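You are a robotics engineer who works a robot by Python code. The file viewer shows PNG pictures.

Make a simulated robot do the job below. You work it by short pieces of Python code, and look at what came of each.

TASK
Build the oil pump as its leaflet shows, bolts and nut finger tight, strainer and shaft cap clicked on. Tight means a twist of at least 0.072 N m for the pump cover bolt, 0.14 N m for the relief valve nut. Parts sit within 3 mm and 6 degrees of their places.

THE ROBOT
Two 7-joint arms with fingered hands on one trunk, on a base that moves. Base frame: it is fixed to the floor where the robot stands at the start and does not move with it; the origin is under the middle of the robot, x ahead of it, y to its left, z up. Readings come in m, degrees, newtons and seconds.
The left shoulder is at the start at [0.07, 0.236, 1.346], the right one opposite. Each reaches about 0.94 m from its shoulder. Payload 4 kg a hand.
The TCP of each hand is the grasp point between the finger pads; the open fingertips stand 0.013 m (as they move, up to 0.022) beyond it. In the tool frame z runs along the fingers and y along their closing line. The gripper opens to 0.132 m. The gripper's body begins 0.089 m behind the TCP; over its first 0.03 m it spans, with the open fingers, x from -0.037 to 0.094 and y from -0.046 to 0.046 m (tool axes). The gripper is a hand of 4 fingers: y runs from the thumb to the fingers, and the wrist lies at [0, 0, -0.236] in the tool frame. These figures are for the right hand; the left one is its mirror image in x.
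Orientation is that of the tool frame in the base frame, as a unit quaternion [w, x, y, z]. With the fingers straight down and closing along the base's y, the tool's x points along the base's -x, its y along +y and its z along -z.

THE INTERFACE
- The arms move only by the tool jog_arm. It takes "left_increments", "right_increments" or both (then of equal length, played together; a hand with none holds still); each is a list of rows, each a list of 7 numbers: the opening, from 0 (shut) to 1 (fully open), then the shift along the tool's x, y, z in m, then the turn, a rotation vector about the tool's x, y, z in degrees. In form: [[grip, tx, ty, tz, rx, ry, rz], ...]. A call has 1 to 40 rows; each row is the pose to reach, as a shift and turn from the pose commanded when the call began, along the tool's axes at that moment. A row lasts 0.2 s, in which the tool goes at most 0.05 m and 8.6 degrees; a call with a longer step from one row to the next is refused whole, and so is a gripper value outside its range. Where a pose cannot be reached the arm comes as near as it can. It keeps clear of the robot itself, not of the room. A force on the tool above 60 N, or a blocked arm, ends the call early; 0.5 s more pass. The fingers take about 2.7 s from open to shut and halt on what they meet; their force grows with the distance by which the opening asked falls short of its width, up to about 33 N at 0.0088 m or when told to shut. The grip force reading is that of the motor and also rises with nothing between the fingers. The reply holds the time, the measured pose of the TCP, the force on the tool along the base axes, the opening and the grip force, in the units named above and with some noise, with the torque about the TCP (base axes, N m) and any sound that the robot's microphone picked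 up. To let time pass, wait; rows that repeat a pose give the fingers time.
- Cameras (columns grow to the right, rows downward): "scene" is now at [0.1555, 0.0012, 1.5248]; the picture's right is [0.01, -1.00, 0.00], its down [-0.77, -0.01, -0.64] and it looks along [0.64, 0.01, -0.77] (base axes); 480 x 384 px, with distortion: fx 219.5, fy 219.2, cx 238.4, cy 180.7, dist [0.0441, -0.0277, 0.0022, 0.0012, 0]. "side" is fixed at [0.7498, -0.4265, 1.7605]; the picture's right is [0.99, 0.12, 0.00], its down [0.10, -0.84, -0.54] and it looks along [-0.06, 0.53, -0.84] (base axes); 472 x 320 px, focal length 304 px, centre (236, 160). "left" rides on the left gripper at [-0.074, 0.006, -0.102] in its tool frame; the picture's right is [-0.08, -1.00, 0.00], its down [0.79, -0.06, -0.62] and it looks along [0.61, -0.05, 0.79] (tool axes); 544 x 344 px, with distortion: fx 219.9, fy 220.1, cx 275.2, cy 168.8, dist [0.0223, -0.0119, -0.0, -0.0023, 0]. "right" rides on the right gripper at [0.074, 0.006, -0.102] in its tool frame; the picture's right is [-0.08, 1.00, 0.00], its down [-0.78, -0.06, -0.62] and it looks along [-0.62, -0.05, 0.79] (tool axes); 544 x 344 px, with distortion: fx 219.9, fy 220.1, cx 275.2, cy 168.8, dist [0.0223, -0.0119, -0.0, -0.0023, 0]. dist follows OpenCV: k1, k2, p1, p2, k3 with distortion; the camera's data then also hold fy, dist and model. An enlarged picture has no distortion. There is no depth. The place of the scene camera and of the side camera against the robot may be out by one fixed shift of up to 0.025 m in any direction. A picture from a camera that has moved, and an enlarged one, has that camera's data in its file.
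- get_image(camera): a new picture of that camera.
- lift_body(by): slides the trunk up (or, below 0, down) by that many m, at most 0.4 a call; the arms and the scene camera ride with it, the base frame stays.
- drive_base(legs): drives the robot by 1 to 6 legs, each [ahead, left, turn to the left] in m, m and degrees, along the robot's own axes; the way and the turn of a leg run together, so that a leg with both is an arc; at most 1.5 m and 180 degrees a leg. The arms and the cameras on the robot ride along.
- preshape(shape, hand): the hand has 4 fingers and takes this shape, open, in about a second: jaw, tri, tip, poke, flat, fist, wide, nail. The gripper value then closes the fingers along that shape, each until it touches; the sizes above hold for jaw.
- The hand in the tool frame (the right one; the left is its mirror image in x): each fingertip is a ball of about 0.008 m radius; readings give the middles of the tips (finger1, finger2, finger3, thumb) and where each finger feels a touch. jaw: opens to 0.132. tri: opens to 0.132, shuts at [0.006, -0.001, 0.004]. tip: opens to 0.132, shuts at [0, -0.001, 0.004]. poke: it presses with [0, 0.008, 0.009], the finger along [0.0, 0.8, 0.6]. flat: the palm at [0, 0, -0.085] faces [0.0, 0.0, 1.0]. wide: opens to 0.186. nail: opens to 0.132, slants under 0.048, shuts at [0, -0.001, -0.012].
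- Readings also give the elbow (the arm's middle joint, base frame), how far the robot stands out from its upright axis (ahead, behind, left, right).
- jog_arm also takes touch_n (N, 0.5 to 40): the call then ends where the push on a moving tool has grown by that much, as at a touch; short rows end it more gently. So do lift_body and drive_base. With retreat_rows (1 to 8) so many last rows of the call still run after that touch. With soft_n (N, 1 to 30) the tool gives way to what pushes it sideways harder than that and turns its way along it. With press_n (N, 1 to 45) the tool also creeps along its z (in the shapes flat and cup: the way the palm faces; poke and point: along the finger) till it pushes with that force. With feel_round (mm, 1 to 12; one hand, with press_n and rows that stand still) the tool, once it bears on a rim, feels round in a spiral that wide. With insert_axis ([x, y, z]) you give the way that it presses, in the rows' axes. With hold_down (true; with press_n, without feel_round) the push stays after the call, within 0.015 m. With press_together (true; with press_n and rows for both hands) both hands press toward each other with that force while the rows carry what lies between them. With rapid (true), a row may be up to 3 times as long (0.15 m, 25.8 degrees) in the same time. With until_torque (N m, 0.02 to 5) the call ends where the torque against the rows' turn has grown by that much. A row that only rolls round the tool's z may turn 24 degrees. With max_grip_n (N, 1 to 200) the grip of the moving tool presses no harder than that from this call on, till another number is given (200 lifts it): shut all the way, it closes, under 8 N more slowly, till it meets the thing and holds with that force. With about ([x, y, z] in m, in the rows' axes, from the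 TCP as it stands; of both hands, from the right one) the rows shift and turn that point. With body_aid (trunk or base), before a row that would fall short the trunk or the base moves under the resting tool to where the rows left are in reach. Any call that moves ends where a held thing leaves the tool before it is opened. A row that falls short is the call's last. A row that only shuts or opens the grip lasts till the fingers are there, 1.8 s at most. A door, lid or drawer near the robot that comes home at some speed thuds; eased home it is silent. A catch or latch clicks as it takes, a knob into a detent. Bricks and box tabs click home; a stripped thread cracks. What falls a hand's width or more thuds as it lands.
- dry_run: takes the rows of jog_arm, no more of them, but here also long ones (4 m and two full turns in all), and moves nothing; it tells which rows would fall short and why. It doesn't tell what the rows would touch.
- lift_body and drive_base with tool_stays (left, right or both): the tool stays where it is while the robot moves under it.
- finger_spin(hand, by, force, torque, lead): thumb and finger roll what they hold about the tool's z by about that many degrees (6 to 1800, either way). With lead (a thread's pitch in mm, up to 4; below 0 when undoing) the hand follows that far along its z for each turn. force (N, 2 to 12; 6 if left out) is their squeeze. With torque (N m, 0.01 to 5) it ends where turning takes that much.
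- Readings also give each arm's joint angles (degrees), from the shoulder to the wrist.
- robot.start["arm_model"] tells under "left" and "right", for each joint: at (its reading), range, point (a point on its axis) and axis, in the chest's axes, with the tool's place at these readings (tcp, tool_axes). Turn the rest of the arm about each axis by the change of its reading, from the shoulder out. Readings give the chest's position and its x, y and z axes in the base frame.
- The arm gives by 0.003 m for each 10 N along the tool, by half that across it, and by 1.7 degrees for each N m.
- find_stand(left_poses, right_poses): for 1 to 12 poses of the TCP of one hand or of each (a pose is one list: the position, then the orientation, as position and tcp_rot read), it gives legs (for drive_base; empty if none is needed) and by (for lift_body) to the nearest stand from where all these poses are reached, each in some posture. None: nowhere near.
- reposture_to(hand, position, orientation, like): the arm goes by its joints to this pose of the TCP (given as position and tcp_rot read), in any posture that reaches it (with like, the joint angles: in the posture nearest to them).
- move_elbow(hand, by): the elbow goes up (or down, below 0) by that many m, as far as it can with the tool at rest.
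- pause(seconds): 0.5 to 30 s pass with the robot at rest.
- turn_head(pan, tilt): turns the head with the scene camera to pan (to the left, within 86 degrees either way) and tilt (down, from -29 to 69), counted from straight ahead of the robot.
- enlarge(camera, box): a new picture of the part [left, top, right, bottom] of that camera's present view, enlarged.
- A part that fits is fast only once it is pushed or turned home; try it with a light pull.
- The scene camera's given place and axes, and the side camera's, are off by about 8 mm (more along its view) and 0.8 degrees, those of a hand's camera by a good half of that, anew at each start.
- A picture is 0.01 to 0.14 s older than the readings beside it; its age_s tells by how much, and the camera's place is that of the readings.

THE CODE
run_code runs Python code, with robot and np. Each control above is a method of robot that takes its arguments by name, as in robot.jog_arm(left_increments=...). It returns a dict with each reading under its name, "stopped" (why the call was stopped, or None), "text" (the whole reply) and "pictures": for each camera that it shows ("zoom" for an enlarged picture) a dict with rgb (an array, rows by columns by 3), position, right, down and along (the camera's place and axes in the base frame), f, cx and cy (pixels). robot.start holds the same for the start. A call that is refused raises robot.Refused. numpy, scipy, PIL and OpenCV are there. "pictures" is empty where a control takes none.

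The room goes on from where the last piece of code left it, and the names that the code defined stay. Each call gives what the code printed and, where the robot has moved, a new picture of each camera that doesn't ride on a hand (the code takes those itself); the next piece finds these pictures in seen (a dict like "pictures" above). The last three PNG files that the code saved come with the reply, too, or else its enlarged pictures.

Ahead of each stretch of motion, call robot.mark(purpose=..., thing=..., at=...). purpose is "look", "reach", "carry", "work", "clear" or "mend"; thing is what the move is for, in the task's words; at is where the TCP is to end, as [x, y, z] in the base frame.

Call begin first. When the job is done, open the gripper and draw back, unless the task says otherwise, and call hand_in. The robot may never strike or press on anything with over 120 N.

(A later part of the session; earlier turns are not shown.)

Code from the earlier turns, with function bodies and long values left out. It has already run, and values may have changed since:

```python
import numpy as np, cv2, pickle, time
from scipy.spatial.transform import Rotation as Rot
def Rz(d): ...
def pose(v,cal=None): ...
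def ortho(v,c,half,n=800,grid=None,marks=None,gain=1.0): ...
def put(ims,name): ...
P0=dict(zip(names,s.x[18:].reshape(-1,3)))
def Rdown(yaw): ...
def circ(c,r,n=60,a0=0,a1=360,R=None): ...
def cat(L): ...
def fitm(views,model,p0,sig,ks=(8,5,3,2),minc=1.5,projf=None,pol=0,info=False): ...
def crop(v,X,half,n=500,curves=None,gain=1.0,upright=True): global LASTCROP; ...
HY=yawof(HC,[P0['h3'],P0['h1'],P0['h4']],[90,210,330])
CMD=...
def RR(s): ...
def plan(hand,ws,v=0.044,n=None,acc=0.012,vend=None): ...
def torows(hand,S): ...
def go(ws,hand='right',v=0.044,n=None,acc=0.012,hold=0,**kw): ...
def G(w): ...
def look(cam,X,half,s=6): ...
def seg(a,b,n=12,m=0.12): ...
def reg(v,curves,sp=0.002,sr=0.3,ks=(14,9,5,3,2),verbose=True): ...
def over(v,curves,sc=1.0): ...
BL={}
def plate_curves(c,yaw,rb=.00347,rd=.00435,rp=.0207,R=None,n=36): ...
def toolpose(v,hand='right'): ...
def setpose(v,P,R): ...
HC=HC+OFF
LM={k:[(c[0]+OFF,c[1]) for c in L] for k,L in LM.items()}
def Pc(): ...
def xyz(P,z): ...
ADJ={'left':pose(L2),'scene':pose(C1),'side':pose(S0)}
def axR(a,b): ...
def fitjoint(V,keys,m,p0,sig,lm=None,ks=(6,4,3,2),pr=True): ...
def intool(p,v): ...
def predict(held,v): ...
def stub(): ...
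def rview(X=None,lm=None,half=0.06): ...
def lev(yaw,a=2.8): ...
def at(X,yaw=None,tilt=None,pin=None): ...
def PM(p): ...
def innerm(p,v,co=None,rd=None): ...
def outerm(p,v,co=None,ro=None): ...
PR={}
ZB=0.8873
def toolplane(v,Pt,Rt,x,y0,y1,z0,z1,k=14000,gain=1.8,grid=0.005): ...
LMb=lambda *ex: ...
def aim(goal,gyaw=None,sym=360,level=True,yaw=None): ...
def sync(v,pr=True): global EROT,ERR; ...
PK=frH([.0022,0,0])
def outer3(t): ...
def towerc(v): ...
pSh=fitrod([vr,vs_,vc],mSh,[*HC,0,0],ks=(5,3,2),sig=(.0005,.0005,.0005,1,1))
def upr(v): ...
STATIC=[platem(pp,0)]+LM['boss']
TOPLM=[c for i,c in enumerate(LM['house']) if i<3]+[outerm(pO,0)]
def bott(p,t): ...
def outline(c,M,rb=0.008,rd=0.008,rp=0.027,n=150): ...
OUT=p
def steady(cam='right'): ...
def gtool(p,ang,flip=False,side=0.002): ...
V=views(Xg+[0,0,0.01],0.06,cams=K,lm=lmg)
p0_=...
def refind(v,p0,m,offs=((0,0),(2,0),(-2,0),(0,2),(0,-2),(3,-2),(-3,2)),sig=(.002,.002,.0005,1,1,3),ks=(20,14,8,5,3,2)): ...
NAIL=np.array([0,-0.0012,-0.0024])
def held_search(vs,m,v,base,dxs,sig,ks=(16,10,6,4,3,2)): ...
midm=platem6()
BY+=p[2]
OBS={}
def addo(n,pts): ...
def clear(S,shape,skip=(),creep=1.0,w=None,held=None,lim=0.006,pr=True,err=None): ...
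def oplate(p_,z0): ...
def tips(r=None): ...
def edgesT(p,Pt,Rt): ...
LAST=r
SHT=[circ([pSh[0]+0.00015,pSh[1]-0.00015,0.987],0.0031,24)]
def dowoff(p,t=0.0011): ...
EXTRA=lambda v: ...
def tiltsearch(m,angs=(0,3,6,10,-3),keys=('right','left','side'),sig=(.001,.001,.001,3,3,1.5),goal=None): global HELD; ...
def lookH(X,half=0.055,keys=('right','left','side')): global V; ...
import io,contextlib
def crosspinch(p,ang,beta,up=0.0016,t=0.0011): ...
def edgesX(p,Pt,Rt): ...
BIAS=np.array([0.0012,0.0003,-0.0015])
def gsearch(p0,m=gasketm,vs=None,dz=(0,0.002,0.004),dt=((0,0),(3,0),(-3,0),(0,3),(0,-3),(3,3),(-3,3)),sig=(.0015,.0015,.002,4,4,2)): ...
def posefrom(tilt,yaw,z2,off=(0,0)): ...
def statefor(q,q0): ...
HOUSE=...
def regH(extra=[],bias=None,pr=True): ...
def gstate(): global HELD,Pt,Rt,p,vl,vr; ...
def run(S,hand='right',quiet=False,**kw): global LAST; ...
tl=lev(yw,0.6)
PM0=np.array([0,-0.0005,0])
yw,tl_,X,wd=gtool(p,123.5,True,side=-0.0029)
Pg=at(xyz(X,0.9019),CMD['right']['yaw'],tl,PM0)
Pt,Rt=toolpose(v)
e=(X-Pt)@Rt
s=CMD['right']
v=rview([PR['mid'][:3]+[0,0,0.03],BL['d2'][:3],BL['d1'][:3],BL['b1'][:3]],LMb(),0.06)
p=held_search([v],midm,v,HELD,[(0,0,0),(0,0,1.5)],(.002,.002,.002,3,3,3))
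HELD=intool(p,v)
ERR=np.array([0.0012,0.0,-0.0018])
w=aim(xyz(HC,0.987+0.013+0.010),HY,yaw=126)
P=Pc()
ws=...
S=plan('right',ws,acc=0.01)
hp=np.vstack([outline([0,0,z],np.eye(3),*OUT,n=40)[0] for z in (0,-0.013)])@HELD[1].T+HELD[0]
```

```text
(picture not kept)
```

```python
r=run(S); tips()
TOPLM=plate_curves(HC+[0,0,0.0011],HY,.0035,.0044,.02125)[:3]+[circ(PK+[0,0,0.0011],.02125,72)]+TOPLM[3:]
LM['house']=TOPLM
def mid3(p,v):
    M=PM(p); P,_=pose(v); L=[midm(p,v),circ(p[:3]-M[:,2]*0.008,.0055,24,R=M)]
    B,T=outline(p[:3]-M[:,2]*0.0127,M,*OUT,n=100); key=(v['cam'],round(float(p0_[5])))
    N=np.cross(T,M[:,2]); wv=(P-p0_[:3]); wv=wv/np.linalg.norm(wv); N0=np.cross(outline([0,0,0],PM(p0_),*OUT,n=100)[1],[0,0,1]); k=N0@wv>0.15
    return cat(L+[(B[k],T[k])])
lookH(xyz(HC,1.0),0.05); vr,vl=regH()
p0_=predict(HELD,vr); print(p0_)
put([over(vr,[mid3(p0_,vr)]+HOUSE,0.45),over(vl,[mid3(p0_,vl)]+upr(vl),1.0)],'a.png')
```

```text
t255.9 right pos [0.8271 0.3068 1.0125] d [ 0.2 -0.8 -0.8] yaw 125.8 tilt [-0.4  0.8] F [0.5, -0.2, -1.9] T [-0.02, -0.03, -0.01] w 0.0779 gf 11.9 q [ 113   -4 -129   76  -56   32  -45]  
   | right_touch: [-, [-0.0005, 0.034, 0.0056], -, [0.0009, -0.0383, 0.0039]]
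   | right joints allow a turn about the tool's z of: [230.0, -140.0]
tips [[77.0, 2.9], [39.4, 4.6], [82.8, 3.4], [-45.6, 4.2]]
reg [(0.23, 0.58)] ERR [ 0.6 -1.4 -3.9] vs reading [ 0.4 -0.6 -3.1]
[  0.8319   0.3059   1.0079   0.2027   0.127  -87.8029]
at 256 s; pictures: scene, side, a.png
```

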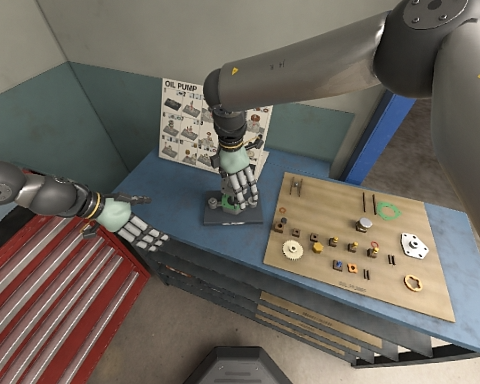

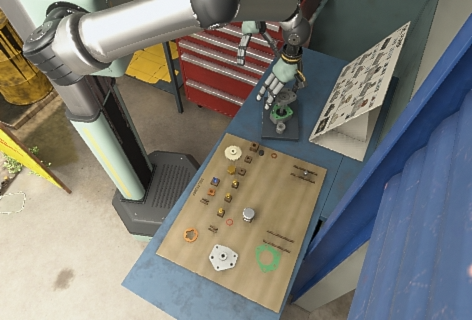

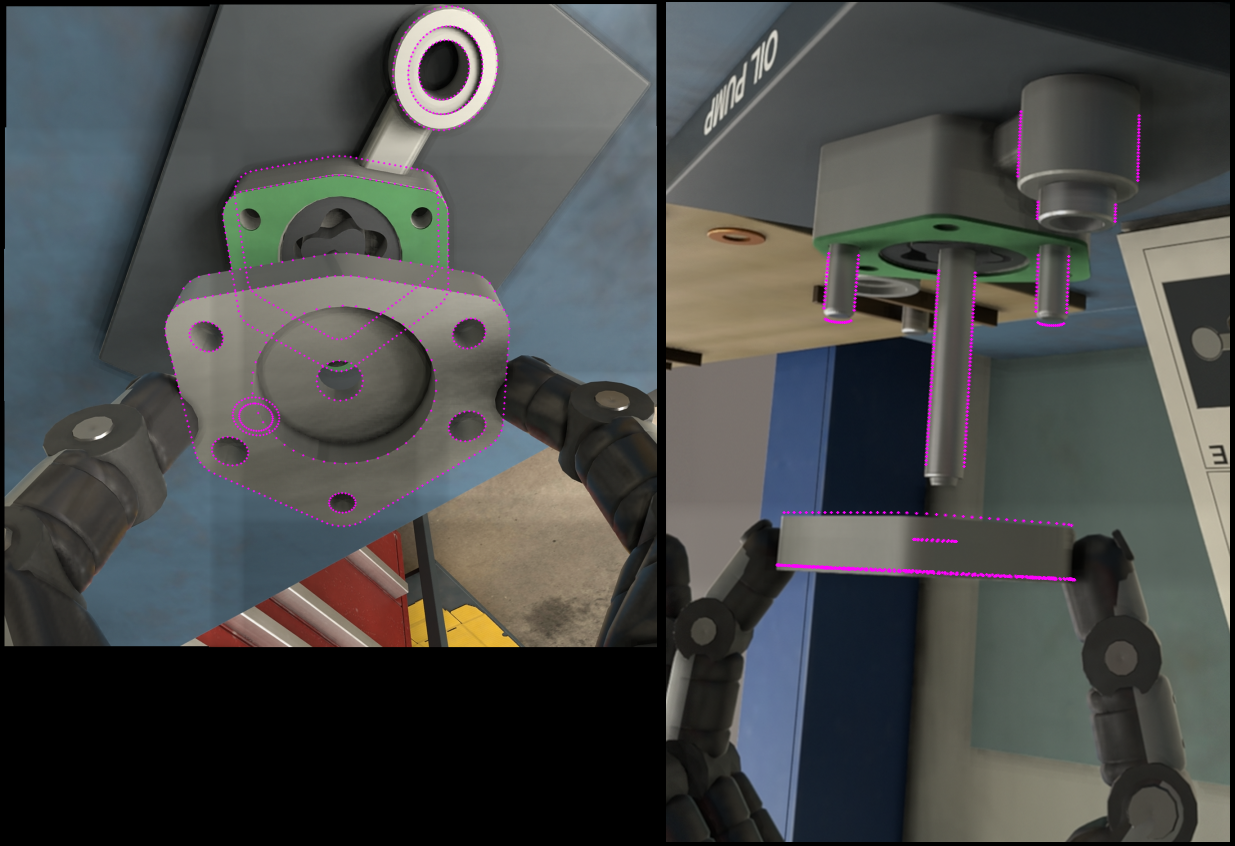

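```python
def plate3(t,top,p0):
    cache={}
    def m(p,v):
        M=PM(p); P,_=pose(v); key=v['cam']
        if key not in cache:
            B0,T0=outline(p0[:3],PM(p0),*OUT,n=200); N0=np.cross(T0,[0,0,1]); wv=P-B0; wv[:,2]=0; wv/=np.linalg.norm(wv,axis=1,keepdims=True); c=(N0*wv).sum(1)
            sil=np.where(np.sign(c)!=np.sign(np.roll(c,1)))[0]
            el=np.degrees(np.arctan2(P[2]-p0[2],np.linalg.norm((P-p0[:3])[:2]))); cache[key]=(np.where(c>0.15)[0][::2],sil,el)
        k,sil,el=cache[key]; B,T=outline(p[:3],M,*OUT,n=200); L=[(B[k]-M[:,2]*(t-0.0002),T[k])]
        L+=[top(p,v)] if el>8 else [(B[k],T[k])]
        if key!='right': L+=[seg(B[i],B[i]-M[:,2]*t,10,0.15) for i in sil]
        return cat(L)
    return m
midtop=lambda p,v: cat([midm(p,v),circ(p[:3]-PM(p)[:,2]*0.008,.0055,24,R=PM(p))])
HLM=lambda: HOUSE+TOPLM
EXTRA=lambda v:[]
def refit(m,keys=('right','left','side'),sig=(.001,.001,.001,2,2,1.5),ks=(8,6,4,3,2),n=6,goal=None,lm=None,dzs=(0,-0.0015,0.0015)):
    global HELD
    vr=V['right']; a0=vr['adj'].copy(); best=None; H0=HELD; al=pose(vr)[1][:,2]
    for dz in dzs:
        vr['adj']=a0+np.r_[al*(-dz/0.79),0,0,0]
        with contextlib.redirect_stdout(io.StringIO()) as f:
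            p=fitjoint(V,keys,m,predict(HELD,vr)[:n],sig,ks=ks,lm=(lm or HLM())+EXTRA(vr))
        q=[l for l in f.getvalue().split('\n') if l.startswith('fit')][0]; q=eval(q[q.index('[('):q.index(')]')+2])
        sc=sum(a*{'side':0.3,'right':2}.get(k,1) for (a,b),k in zip(q,keys))
        if best is None or sc>best[0]: best=(sc,p,vr['adj'].copy(),q)
    _,p,vr['adj'],q=best; sync(vr,False); HELD=intool(p,vr)
    dR=np.degrees(Rot.from_matrix(HELD[1]@H0[1].T).as_rotvec())
    print('off',np.round((p[:3]-(HC if goal is None else goal))*1000,2),'ang',np.round(p[3:],2),'| in tool',np.round(HELD[0]*1000,1),'turned',np.round(dR,1),'ERR',np.round(ERR*1000,1),'vs reading',np.round((toolpose(vr)[0]-LAST['right_position'])*1000,1),q,'F',LAST['right_ft_force']); return p
def lookH(X,half=0.055,keys=('right','left','side')):
    global V
    steady(); V={}
    for c in keys:
        V[c]=look(c,[X,HC],half+(0.025 if c=='right' else 0.02))
        if c!='right': setpose(V[c],*ADJ[c])
        if c=='left': reg(V[c],towerc(V[c])+STATIC+HOUSE[:1],0.0004,0.02,(3,2,2),verbose=False)
m=plate3(0.013,midtop,p0_); p=refit(m)
SHTOP=np.r_[pSh[:2],0]+axR(pSh[3],pSh[4])[:,2]*0.062*[1,1,0]+[0,0,0.987]; print(SHTOP,(bott(p,0.013)-SHTOP)*1000)
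put([over(vr,[m(p,vr)]+HOUSE,0.45),over(vl,[m(p,vl)]+upr(vl),1.0)],'a.png')
```

```text
off [-0.35 -0.71 84.13] ang [ -0.24   0.14 -87.75] | in tool [ 2.8 -3.4  1.4] turned [-0.1  0.1 -0. ] ERR [ 0.8 -0.7 -2.6] vs reading [ 0.6  0.  -1.8] [(0.36, 0.31), (0.49, 0.37), (0.6, 0.41)] F [0.5, -0.2, -1.9]
[0.8327 0.3075 0.987 ] [-0.5323 -1.0166  9.1542]
at 256 s; pictures: a.png
```

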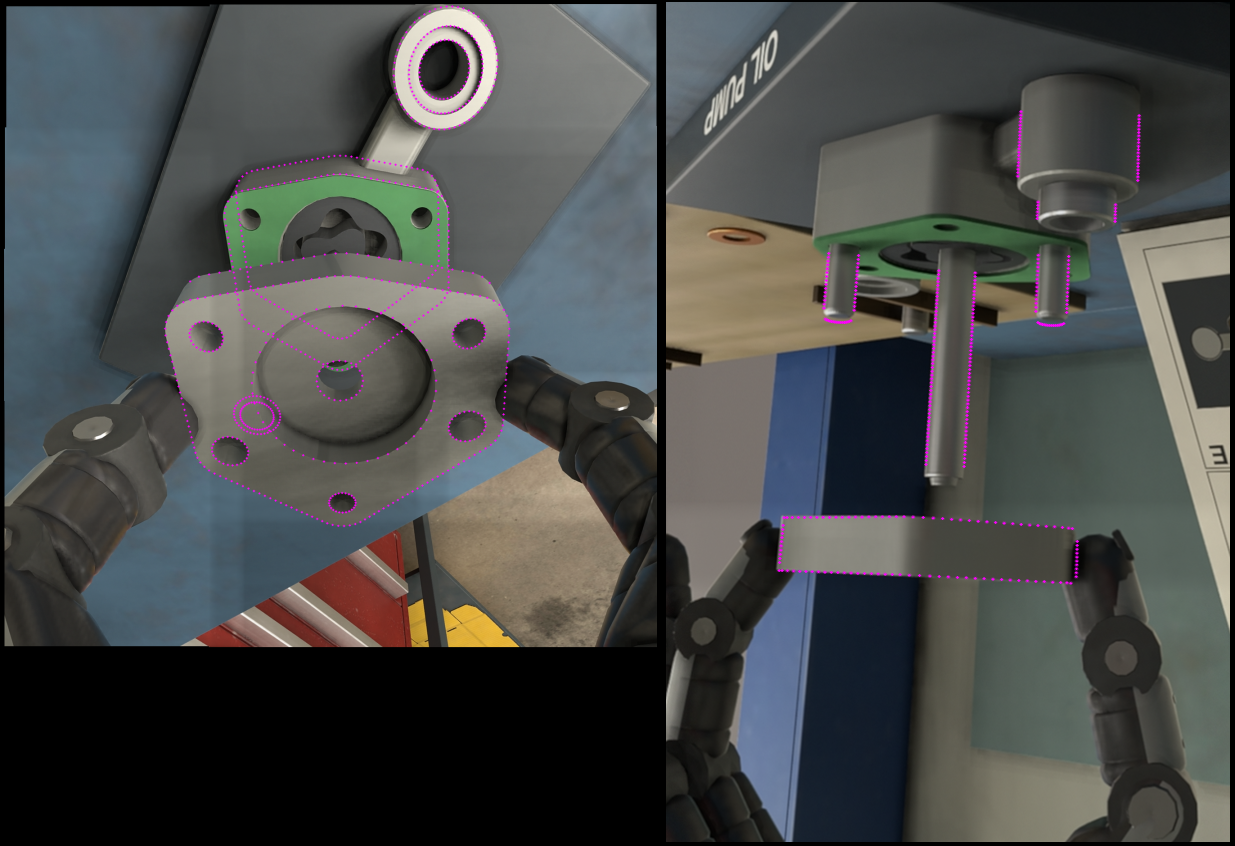

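```python
e=SHTOP-bott(p,0.013)
r=go(dict(P=Pc()+[e[0]*0.6,e[1]*0.5,e[2]-0.0005]),acc=0.002,v=0.004,touch_n=3,quiet=True)
def pstate(m0,t,X,goal=None,show=True):
    global p,vr,vl,m
    lookH(X,0.05); vr,vl=regH(pr=False); m=plate3(t,m0,predict(HELD,vr)); p=refit(m)
    print('hole - shaft tip',np.round((bott(p,t)-SHTOP)*1000,2)); o=dowoff(p,t)
    if show: put([crop(vr,p[:3],0.045,700,curves=[m(p,vr)]+SHT),crop(vl,bott(p,t),0.05,700,gain=1.3)],'a.png')
    return o
o=pstate(midtop,0.013,xyz(HC,0.995))
```

```text
off [ 0.15  0.04 76.43] ang [ -0.07   0.21 -87.61] | in tool [ 2.8 -3.4  1.5] turned [-0. -0.  0.] ERR [ 1.1 -0.5 -0.6] vs reading [ 1.5  0.4 -1.7] [(0.34, 0.27), (0.47, 0.45), (0.65, 0.3)] F [0.0, 0.0, -1.2]
hole - shaft tip [-0.04 -0.22  1.46]
holes - dowel tops mm [[-0.02, 0.16, 43.41], [0.1, -0.38, 43.51]]
at 257 s; pictures: scene, side, a.png
```

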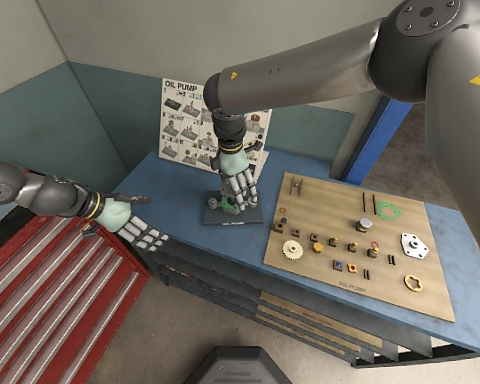

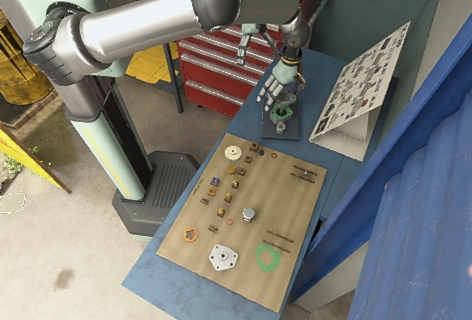

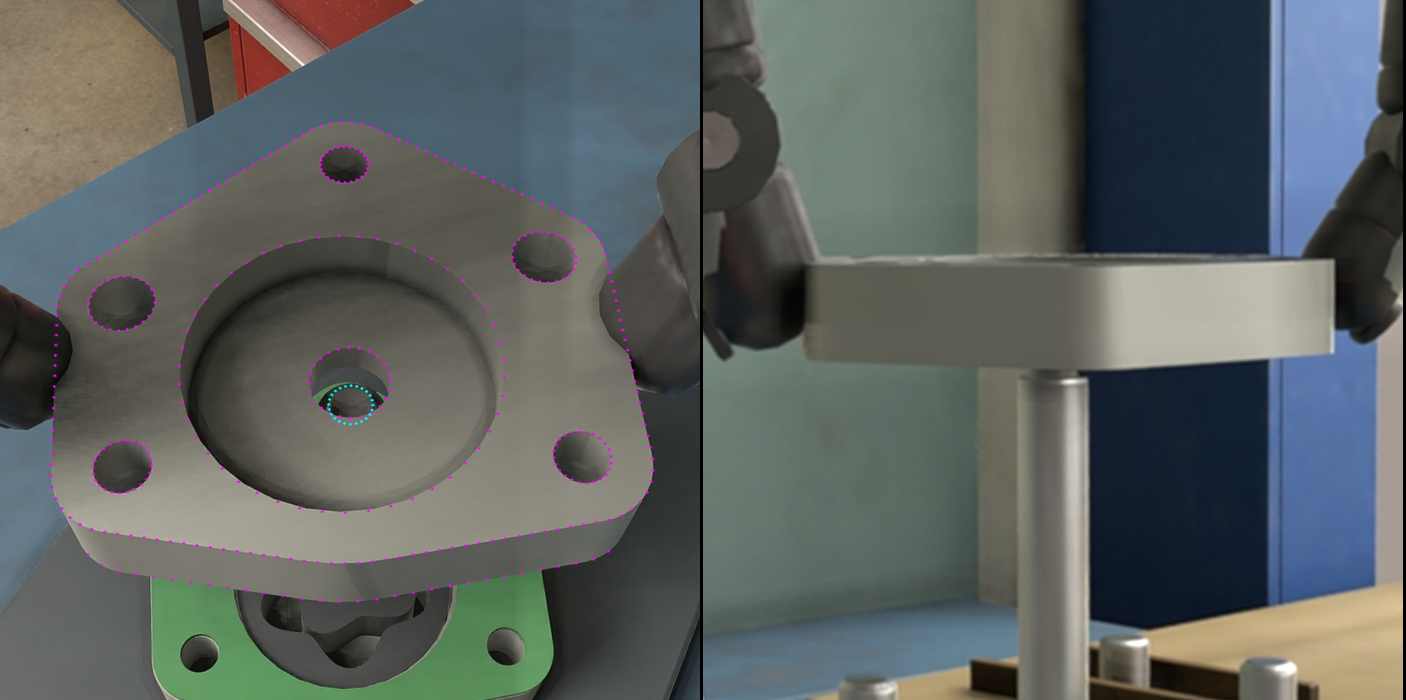

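```python
s=CMD['right']; P=s['P']
zs=[0.0012,0.0026,0.004,0.0056,0.008,0.012,0.017,0.022,0.027,0.032,0.036,0.039,0.0405]
r=run([dict(s,P=P-[0,0,z]) for z in zs],touch_n=2.5)
o=pstate(midtop,0.013,xyz(HC,0.96))
```

```text
t260.3 right pos [0.8277 0.3071 0.9623] d [ 0.5 -1.  -0.8] yaw 125.9 tilt [-0.4  0.8] F [-0.2, 0.1, -0.8] T [0.02, -0.01, -0.01] w 0.0757 gf 11.9 q [ 106   -4 -129   72  -56   27  -47]  
   | right_touch: [-, [0.0001, 0.0341, 0.0055], -, [0.0002, -0.0391, 0.0049]]
   | right joints allow a turn about the tool's z of: [230.0, -140.0]
off [ 0.65 -0.41 33.84] ang [ -0.08   0.53 -87.66] | in tool [ 2.7 -3.6  1.9] turned [-0.4  0.  -0. ] ERR [ 1.5 -1.2 -2.3] vs reading [ 1.  -0.2 -1.5] [(0.33, 0.29), (0.57, 0.17), (0.58, 0.52)] F [-0.2, 0.1, -0.8]
hole - shaft tip [  0.39  -0.68 -41.14]
holes - dowel tops mm [[0.43, -0.31, 0.72], [0.52, -0.81, 1.08]]
at 260 s; pictures: scene, side, a.png
```

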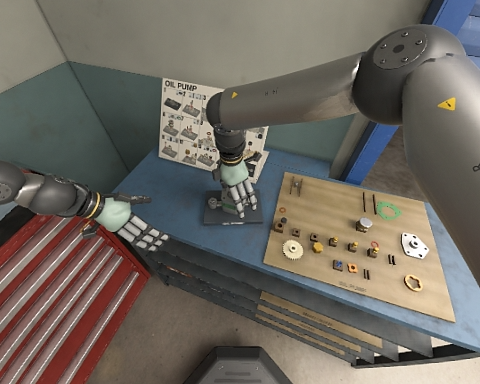

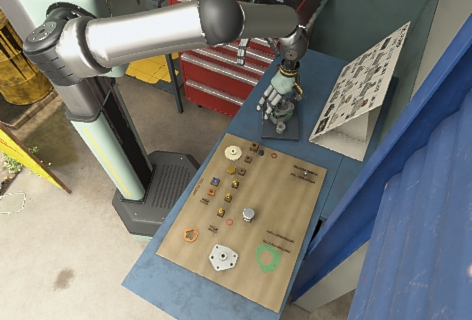

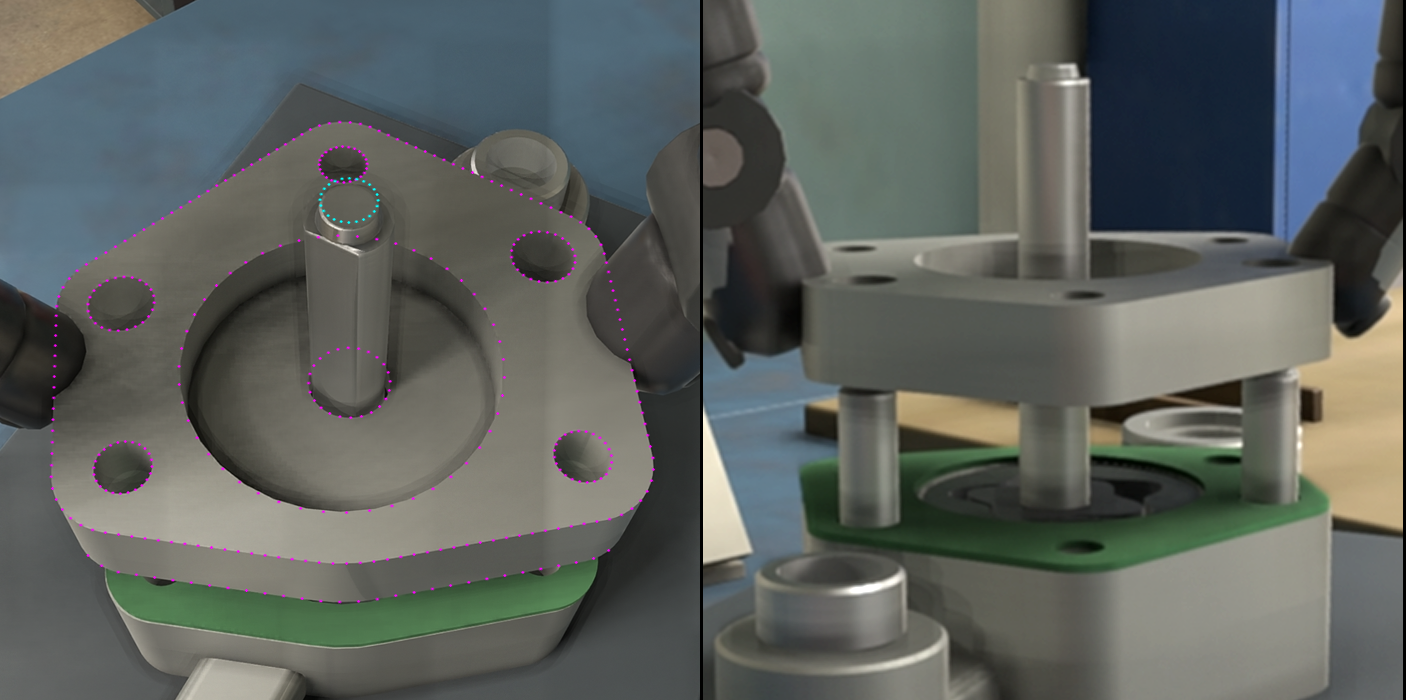

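```python
s=CMD['right']; P=s['P']+[-0.00025,0.00025,0]
zs=[0.0003,0.0012,0.0022,0.0034,0.005,0.008,0.011,0.014,0.017,0.019,0.0205,0.022]
r=run([dict(s,P=P-[0,0,z]) for z in zs],touch_n=3)
o=pstate(midtop,0.013,xyz(HC,0.95))
```

```text
t263.1 right pos [0.8323 0.3103 0.9501] d [ 5.3  2.  -0.1] yaw 125.8 tilt [0.2 0.2] F [1.4, 1.6, 16.1] T [0.38, -0.54, 0.03] w 0.0426 gf 11.9 q [ 103   -4 -126   70  -58   24  -49] STOP: stopped in row 12 (right hand): the force on the tool changed by as much as was asked; the commanded pose now lies on the row's line, as far along as the tool got
   | right joints allow a turn about the tool's z of: [240.0, -140.0]
   | stopped in row 12 (right hand): the force on the tool changed by as much as was asked; the commanded pose now lies on the row's line, as far along as the tool got
off [ 4.54  3.91 20.96] ang [ -0.04  -0.89 -87.41] | in tool [ 2.1 -3.6  1.7] turned [0.5 0.6 0.1] ERR [ 6.   2.4 -2.5] vs reading [ 0.6  0.5 -2.4] [(0.1, 0.42), (0.18, 0.47), (0.15, 0.68)] F [1.4, 1.6, 16.1]
hole - shaft tip [  4.59   3.65 -54.01]
holes - dowel tops mm [[4.52, 4.08, -11.76], [4.77, 3.39, -12.53]]
at 264 s; pictures: scene, side, a.png
```

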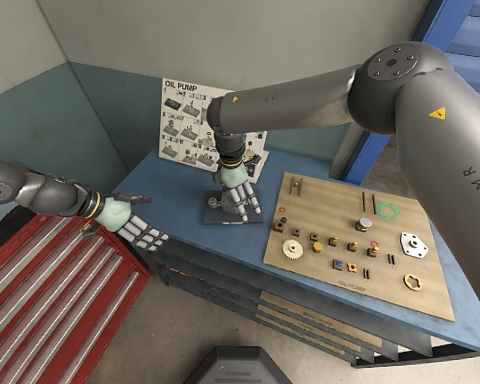

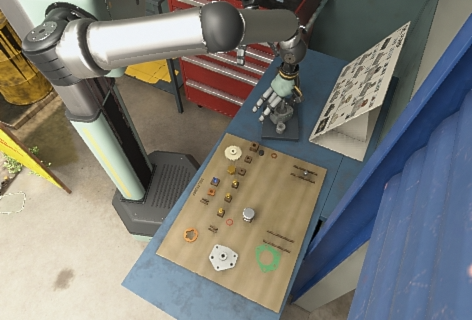

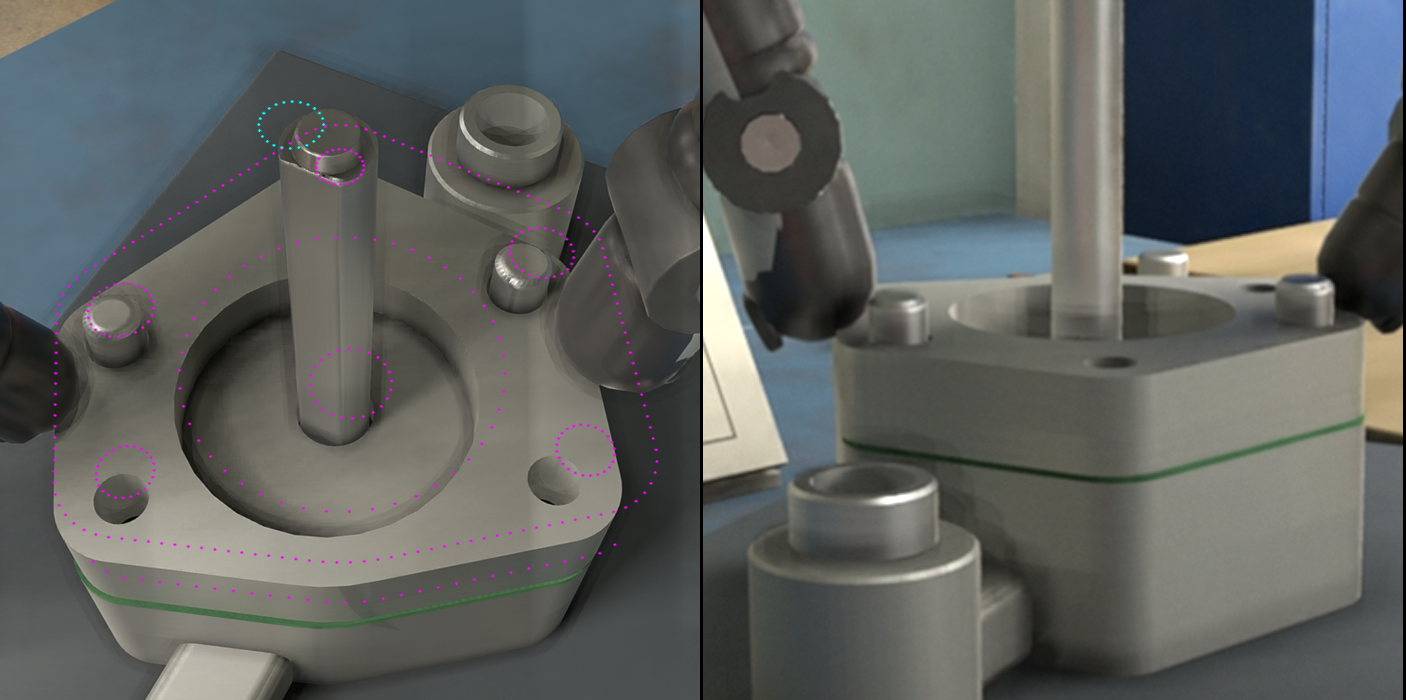

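```python
tips(); print(LAST['text'][-900:])
robot.mark(purpose='clear',thing='mid plate',at=[0.83,0.307,1.02])
s=CMD['right']; P=s['P']
r=run([dict(s,P=P+[0,0,0.004],g=G(0.068)),dict(s,P=P+[0,0,0.011],g=G(0.072)),dict(s,P=P+[0,0,0.018],g=G(0.072)),dict(s,P=P+[0,0,0.022],g=G(0.072))]); tips()
ZM=0.925+0.0011+0.013
TOPLM=plate_curves(xyz(HC,ZM),HY)[:3]+[circ(xyz(PK,ZM),.0207,72),outline(xyz(HC,ZM-0.0002),Rz(HY),*OUT,n=100)]; LM['house']=TOPLM
lookH(xyz(HC,0.95),0.05); vr,vl=regH()
p,q=fitm([vr,vl,V['side']],midm,np.r_[xyz(HC,ZM),0,0,HY],(.001,.001,.001,2,2,2),ks=(6,4,3,2)); print((p[:3]-HC)*1000,p[3:],q)
put([over(vr,HLM()+upr(vr)+SHT+STATIC[:1],0.5),over(vl,HOUSE+upr(vl)+STATIC[:1],1.0)],'a.png')
```

```text
tips [[77.0, 2.9], [18.7, 3.3], [76.7, 4.2], [-31.7, 3.2]]
, 0.89, -0.455, -0.002]
right_ft_force: [1.4, 1.6, 16.1]
right_ft_torque: [0.38, -0.54, 0.03]
right_grip_width: 0.0426
right_grip_force: 11.9
right_shape: tip
right_fingertips: [[0.0233, 0.077, 0.0029], [-0.0001, 0.0187, 0.0033], [-0.0232, 0.0767, 0.0042], [0.0001, -0.0317, 0.0032]]
right_joint angles: [102.8, -3.6, -126.3, 70.3, -58.0, 24.1, -49.1]
right_elbow: [0.6547, 0.1008, 1.3838]
right joints allow a turn about the tool's z of: [240.0, -140.0]
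trunk travel left (down, up): [-0.802, 0.138]
robot x, y, heading: [0.2479, 0.288, 0.0]
stands out: [0.652, 0.288, 0.642, 0.299]
chest position: [0.2499, 0.2931, 1.3219]
chest axes: [[1.0, 0.0013, -0.0033], [-0.0013, 1.0, -0.0022], [0.0033, 0.0022, 1.0]]
head pan, tilt: [0.6, 50.0]
stopped in row 12 (right hand): the force on the tool changed by as much as was asked; the commanded pose now lies on the row's line, as far along as the tool got
t265.0 right pos [0.8263 0.3073 0.9684] d [-0.7 -1.  -3.8] yaw 126.0 tilt [-0.3  0.9] F [-0.2, -0.8, -0.7] T [0.0, -0.01, 0.02] w 0.0704 gf 0.2 q [ 105   -3 -125   72  -60   26  -49]  
   | right joints allow a turn about the tool's z of: [230.0, -140.0]
tips [[102.5, -12.1], [44.2, 5.1], [102.1, -12.3], [-45.6, 2.9]]
reg [(0.29, 0.65)] ERR [ 1.  -1.7 -5.6] vs reading [ 1.6 -0.6 -1.9]
[-0.0369  0.2987 13.4721] [  0.3086   0.1138 -87.854 ] [(0.58, 0.32), (0.43, 0.42), (0.26, 1.02)]
at 265 s; pictures: scene, side, a.png
```

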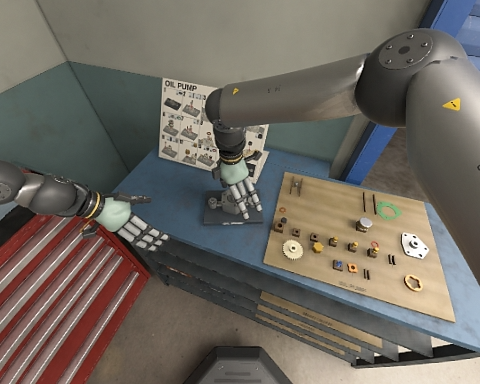

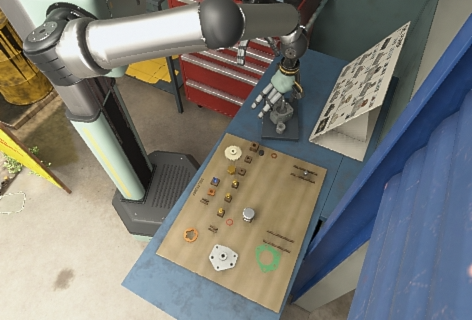

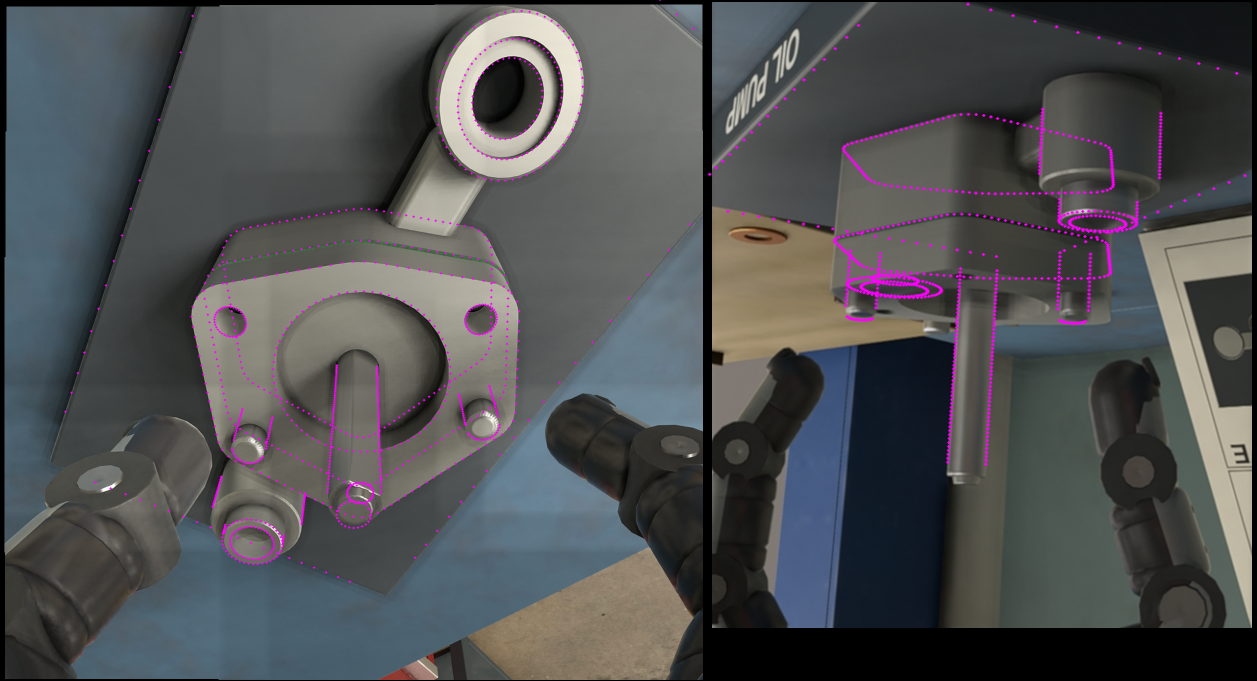

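```python
addo('midplate',oplate(np.r_[xyz(HC,ZM),0,0,HY],0.925))
CMD['right']['P']=CMD['right']['P']+ERR-BIAS; ERR=BIAS.copy()
vs=look('side',[PR['oout'][:3],PR['oin'][:3],PR['cover'][:3]],0.08); setpose(vs,*ADJ['side'])
po=refind(vs,PR['oout'],outerm,sig=(.002,.002,0,0,0,5),offs=((0,0),),ks=(6,4,3,2)); pi=refind(vs,PR['oin'],innerm,sig=(.002,.002,0,0,0,5),offs=((0,0),),ks=(6,4,3,2))
f=lambda o:[(k,round(float(d)*1000,1)) for k,(d,i) in sorted(o.items(),key=lambda x:x[1][0])[:3]]
for yw in (-43,-28,-13,29,44,59,101,116,131):
    s=dict(P=at(xyz(po,ZB+0.0037),yw,[0,0,0],NAIL),yaw=yw,tilt=np.zeros(3),g=G(0.046))
    idl=[(s['P']+Rdown(yw)@[x,y,0])[:2] for x in (-.023,.023) for y in (.102,.088)]
    u=[round(float((np.r_[q,0]-P0['k3'])@Rz(BY)[:,0])*1000) for q in idl]
    print(yw,f(clear([s],'nail',skip=('oout',),pr=False,lim=0.02)),'inside front edge',u)
for yw in (45,52,60,68,75):
    s=dict(P=at(xyz(PK,ZM+0.0003),yw,[0,0,0],NAIL),yaw=yw,tilt=np.zeros(3),g=G(0.046))
    print('place',yw,f(clear([s],'nail',skip=('midplate',),pr=False,lim=0.02)))
put(ortho(vs,np.array([0.62,-0.12,ZB]),0.15,800,grid=0.05),'a.png')
```

```text
found [ 0.5949 -0.1667  0.895   0.      0.      3.9229] [(0.87, 0.07)]
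found [   0.6315   -0.0226    0.8949    0.        0.     -141.4254] [(0.88, 0.08)]
-43 [(('blk_b3', 'idle'), -2.6), (('srail0', 'idle'), -2.2), (('b3', 'idle'), 3.9)] inside front edge [130, 124, 89, 83]
-28 [(('blk_b3', 'idle'), -8.3), (('b3', 'idle'), -6.8), (('srail1', 'idle'), -3.5)] inside front edge [107, 104, 61, 59]
-13 [(('srail1', 'idle'), 1.6), (('blk_b3', 'idle'), 14.3), (('b3', 'idle'), 16.8)] inside front edge [80, 81, 34, 35]
29 [] inside front edge [6, 16, -26, -16]
44 [] inside front edge [-15, -2, -37, -25]
59 [(('cover', 'thumb'), 16.3)] inside front edge [-30, -16, -41, -27]
101 [(('srail0', 'thumb'), 5.8)] inside front edge [-37, -25, -15, -3]
116 [(('srail0', 'thumb'), 2.1)] inside front edge [-26, -16, 5, 16]
131 [(('srail0', 'thumb'), 6.7)] inside front edge [-9, -2, 30, 37]
place 45 [(('gask1', 'finger'), 13.1), (('gask1', 'thumb'), 13.6), (('house', 'finger'), 14.2)]
place 52 [(('gask1', 'finger'), 13.1), (('gask1', 'thumb'), 13.5), (('house', 'finger'), 14.2)]
place 60 [(('dowels', 'finger'), 10.6), (('gask1', 'finger'), 13.1), (('gask1', 'thumb'), 13.3)]
place 68 [(('dowels', 'finger'), 6.5), (('gask1', 'finger'), 13.1), (('gask1', 'thumb'), 13.2)]
place 75 [(('dowels', 'finger'), 3.0), (('gask1', 'finger'), 13.1), (('gask1', 'thumb'), 13.2)]
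at 265 s; pictures: a.png
```

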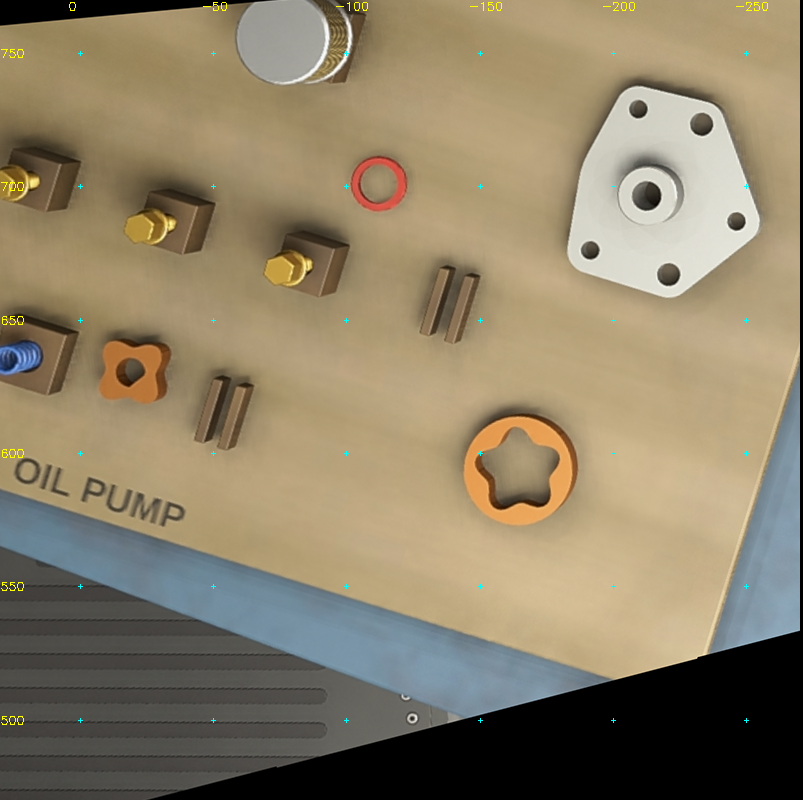

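```python
r=robot.preshape(shape='nail',hand='right'); LAST=r; CMD['right']['g']=1.0
PR['oout']=po; PR['oin']=pi; LM['oout']=[outerm(po,None)]; LM['oin']=[innerm(pi,None)]
yw=40; ERR=np.array([0.0,-0.0005,-0.001]); EROT=np.eye(3)
Pg=at(xyz(po,ZB+0.0037),yw,[0,0,0],NAIL); P=Pc()
ws=[dict(P=xyz(P,1.018),g=G(0.115),b=0.02),dict(P=np.array([0.76,0.17,1.015]),yaw=100,tilt=[0,0,0],g=G(0.085),b=0.06),dict(P=xyz(Pg,0.95),yaw=yw,g=G(0.047),b=0.035),dict(P=Pg+[0,0,0.013])]
S=plan('right',ws,acc=0.009); clear(S,'nail',creep=0,lim=0.012)
print(robot.dry_run(right_increments=torows('right',S))['text'].split('\n')[0])
robot.mark(purpose='reach',thing='orange outer rotor',at=[float(x) for x in Pg])
r=run(S); tips()
def bview(X,ex=(),half=0.06,pr=True):
    steady(); v=rview(X,LMb(*ex),half); sync(v,False)
    if pr: print('reg',v['q'],'ERR',np.round(ERR*1000,1),'vs reading',np.round((toolpose(v)[0]-LAST['right_position'])*1000,1))
    return v
v=bview([po[:3],PR['cover'][:3],BL['b3'][:3]]); Pt,Rt=toolpose(v)
p=refind(v,po,outer3(0.0076),sig=(.002,.002,.002,0,0,3),offs=((0,0),)); print('top centre in tool',(p[:3]-Pt)@Rt*1000)
put([over(v,[outer3(0.0076)(p,v)]+LMb(),0.5)],'a.png')
```

```text
clearance: all over 12 mm | rows 19
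every row is in reach
t271.0 right pos [ 0.5966 -0.1635  0.9   ] d [ 2.4  1.8 -2.6] yaw 40.2 tilt [ 0.2 -0.2] F [-0.7, -0.1, -0.4] T [-0.03, -0.01, -0.01] w 0.0484 gf 0.1 q [ 109   87 -131  118  -70   -9  -11]  
   | right joints allow a turn about the tool's z of: [180.0, -160.0]
tips [[102.9, -11.8], [31.8, -10.7], [101.0, -11.0], [-33.6, -12.6]]
reg [(0.32, 0.26)] ERR [ 0.9  2.  -2.7] vs reading [-1.6  0.2 -0.1]
found [ 0.5949 -0.1667  0.8951  0.      0.      3.9749] [(0.8, 0.17)]
top centre in tool [ 2.3561 -2.5673  4.7965]
at 271 s; pictures: scene, side, a.png
```

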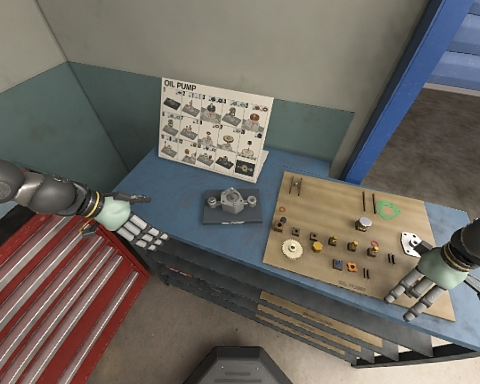

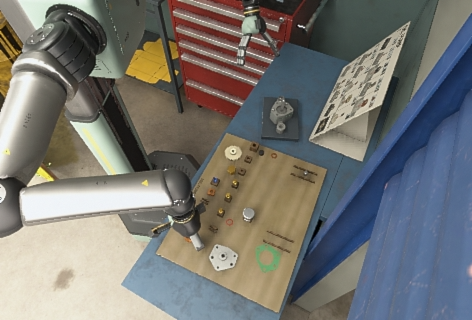

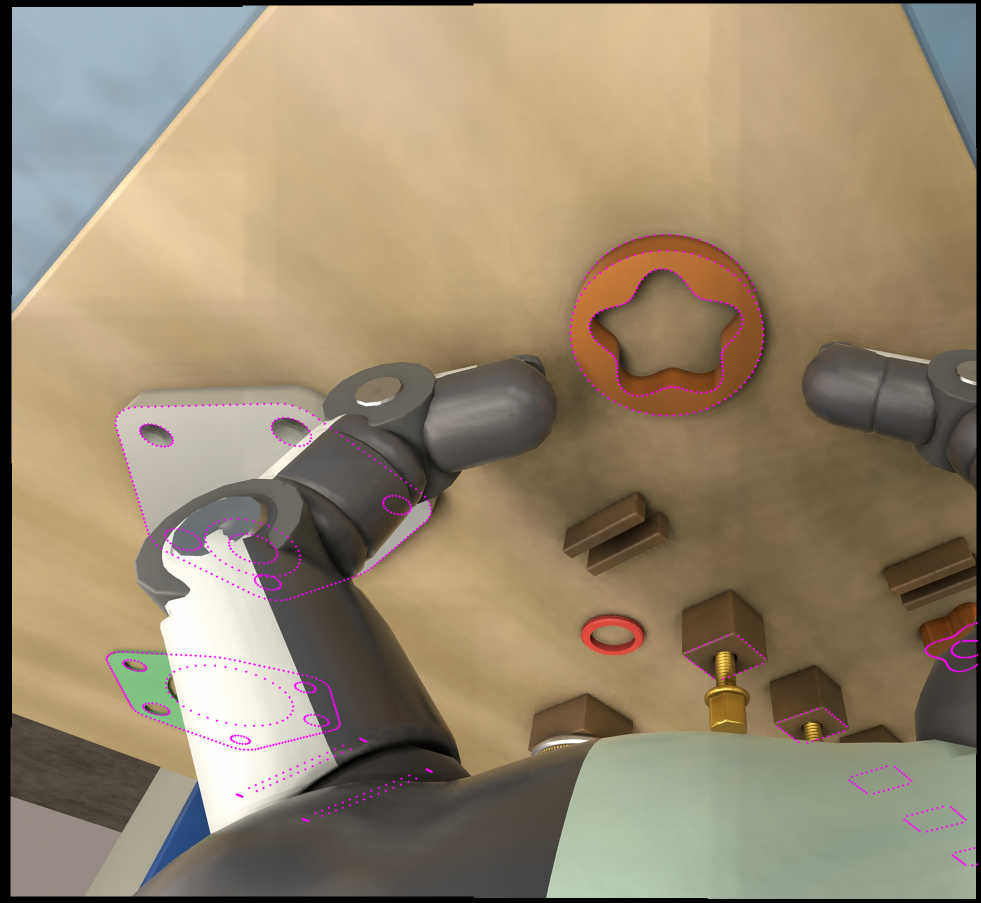

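```python
def toolstep(e,gain=0.8,**kw):
    s=CMD['right']; d=RR(s)@(np.asarray(e)*[gain,gain,1]); n=np.linalg.norm(d)
    return go(dict(P=s['P']+d),acc=0.003 if n>0.004 else 0.0007,v=0.006,quiet=True,**kw)
want=np.array([0,-0.0007,-0.0062])
toolstep((p[:3]-Pt)@Rt-want,0.75)
v=bview([po[:3],PR['cover'][:3],BL['b3'][:3]]); Pt,Rt=toolpose(v)
p=refind(v,po,outer3(0.0076),sig=(.002,.002,.002,0,0,3),offs=((0,0),)); print('top centre in tool',(p[:3]-Pt)@Rt*1000)
put([toolplane(v,Pt,Rt,0,-0.045,0.045,-0.03,0.012,k=12000)],'a.png')
```

```text
reg [(0.27, 0.3)] ERR [ 1.7  1.9 -2.5] vs reading [-1.3  0.2 -0.7]
found [ 0.595  -0.1667  0.895   0.      0.      3.9516] [(0.79, 0.25)]
top centre in tool [ 1.0338 -0.4991 -5.9416]
at 272 s; pictures: scene, side, a.png
```

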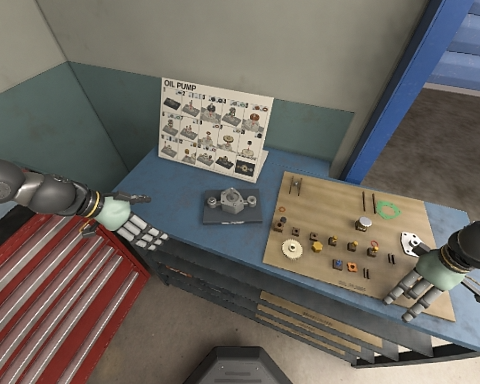

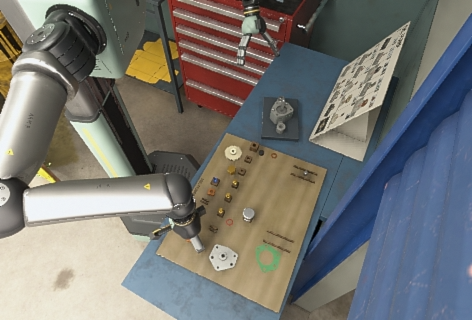

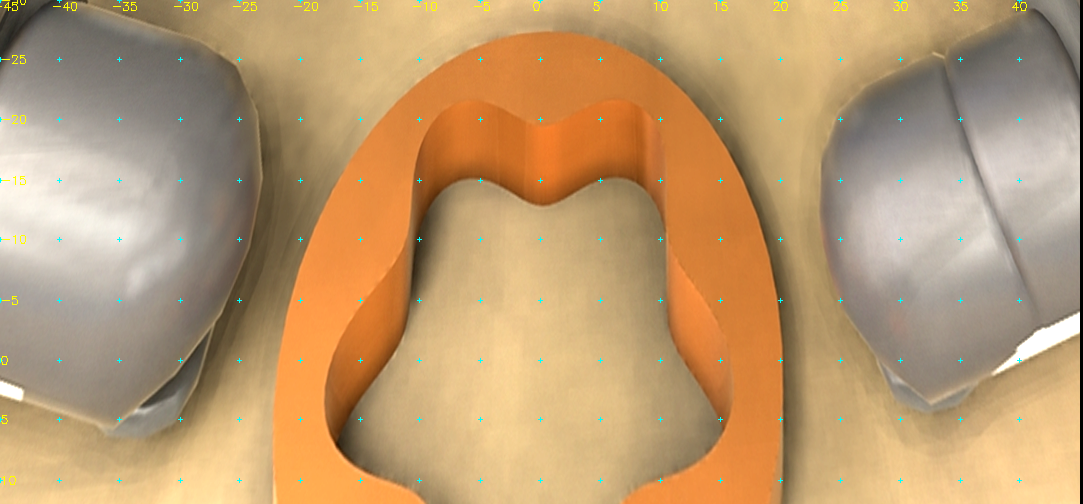

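```python
s=CMD['right']; r=run([dict(s,g=G(0.040)),dict(s,g=G(0.027)),dict(s,g=G(0.027))],max_grip_n=6); tips()
v=bview([po[:3],PR['cover'][:3],BL['b3'][:3]],ex=('oout',)); Pt,Rt=toolpose(v)
p=refind(v,po,outer3(0.0076),sig=(.002,.002,.002,2,2,3),offs=((0,0),)); HELD=intool(p,v); print('top centre in tool',HELD[0]*1000)
put([toolplane(v,Pt,Rt,0,-0.045,0.045,-0.03,0.012,k=12000)],'a.png')
```

```text
t274.0 right pos [ 0.5953 -0.1661  0.89  ] d [ 1.6  1.4 -1.6] yaw 40.2 tilt [ 0.3 -0.1] F [-0.4, -0.5, 2.4] T [0.1, 0.09, 0.04] w 0.0324 gf 5.9 q [ 108   86 -132  117  -68  -10  -12]  
   | left_mean force: [0.15, 0.22, -0.19]
   | right_mean force: [-0.17, 0.06, 0.95]
   | right_touch: [-, [0.0015, 0.0177, -0.004], [-0.0228, 0.0923, 0.0035], [0.0013, -0.0209, -0.0034]]
   | right joints allow a turn about the tool's z of: [180.0, -160.0]
tips [[88.6, -1.0], [23.1, -11.5], [92.1, -3.9], [-27.6, -12.0]]
reg [(0.22, 0.33)] ERR [ 2.3  2.4 -1.8] vs reading [ 0.7  1.  -0.2]
found [ 0.5962 -0.1673  0.895   0.1032  0.0966  3.8663] [(0.71, 0.25)]
top centre in tool [ 1.2222 -1.7707 -5.2021]
at 274 s; pictures: scene, side, a.png
```

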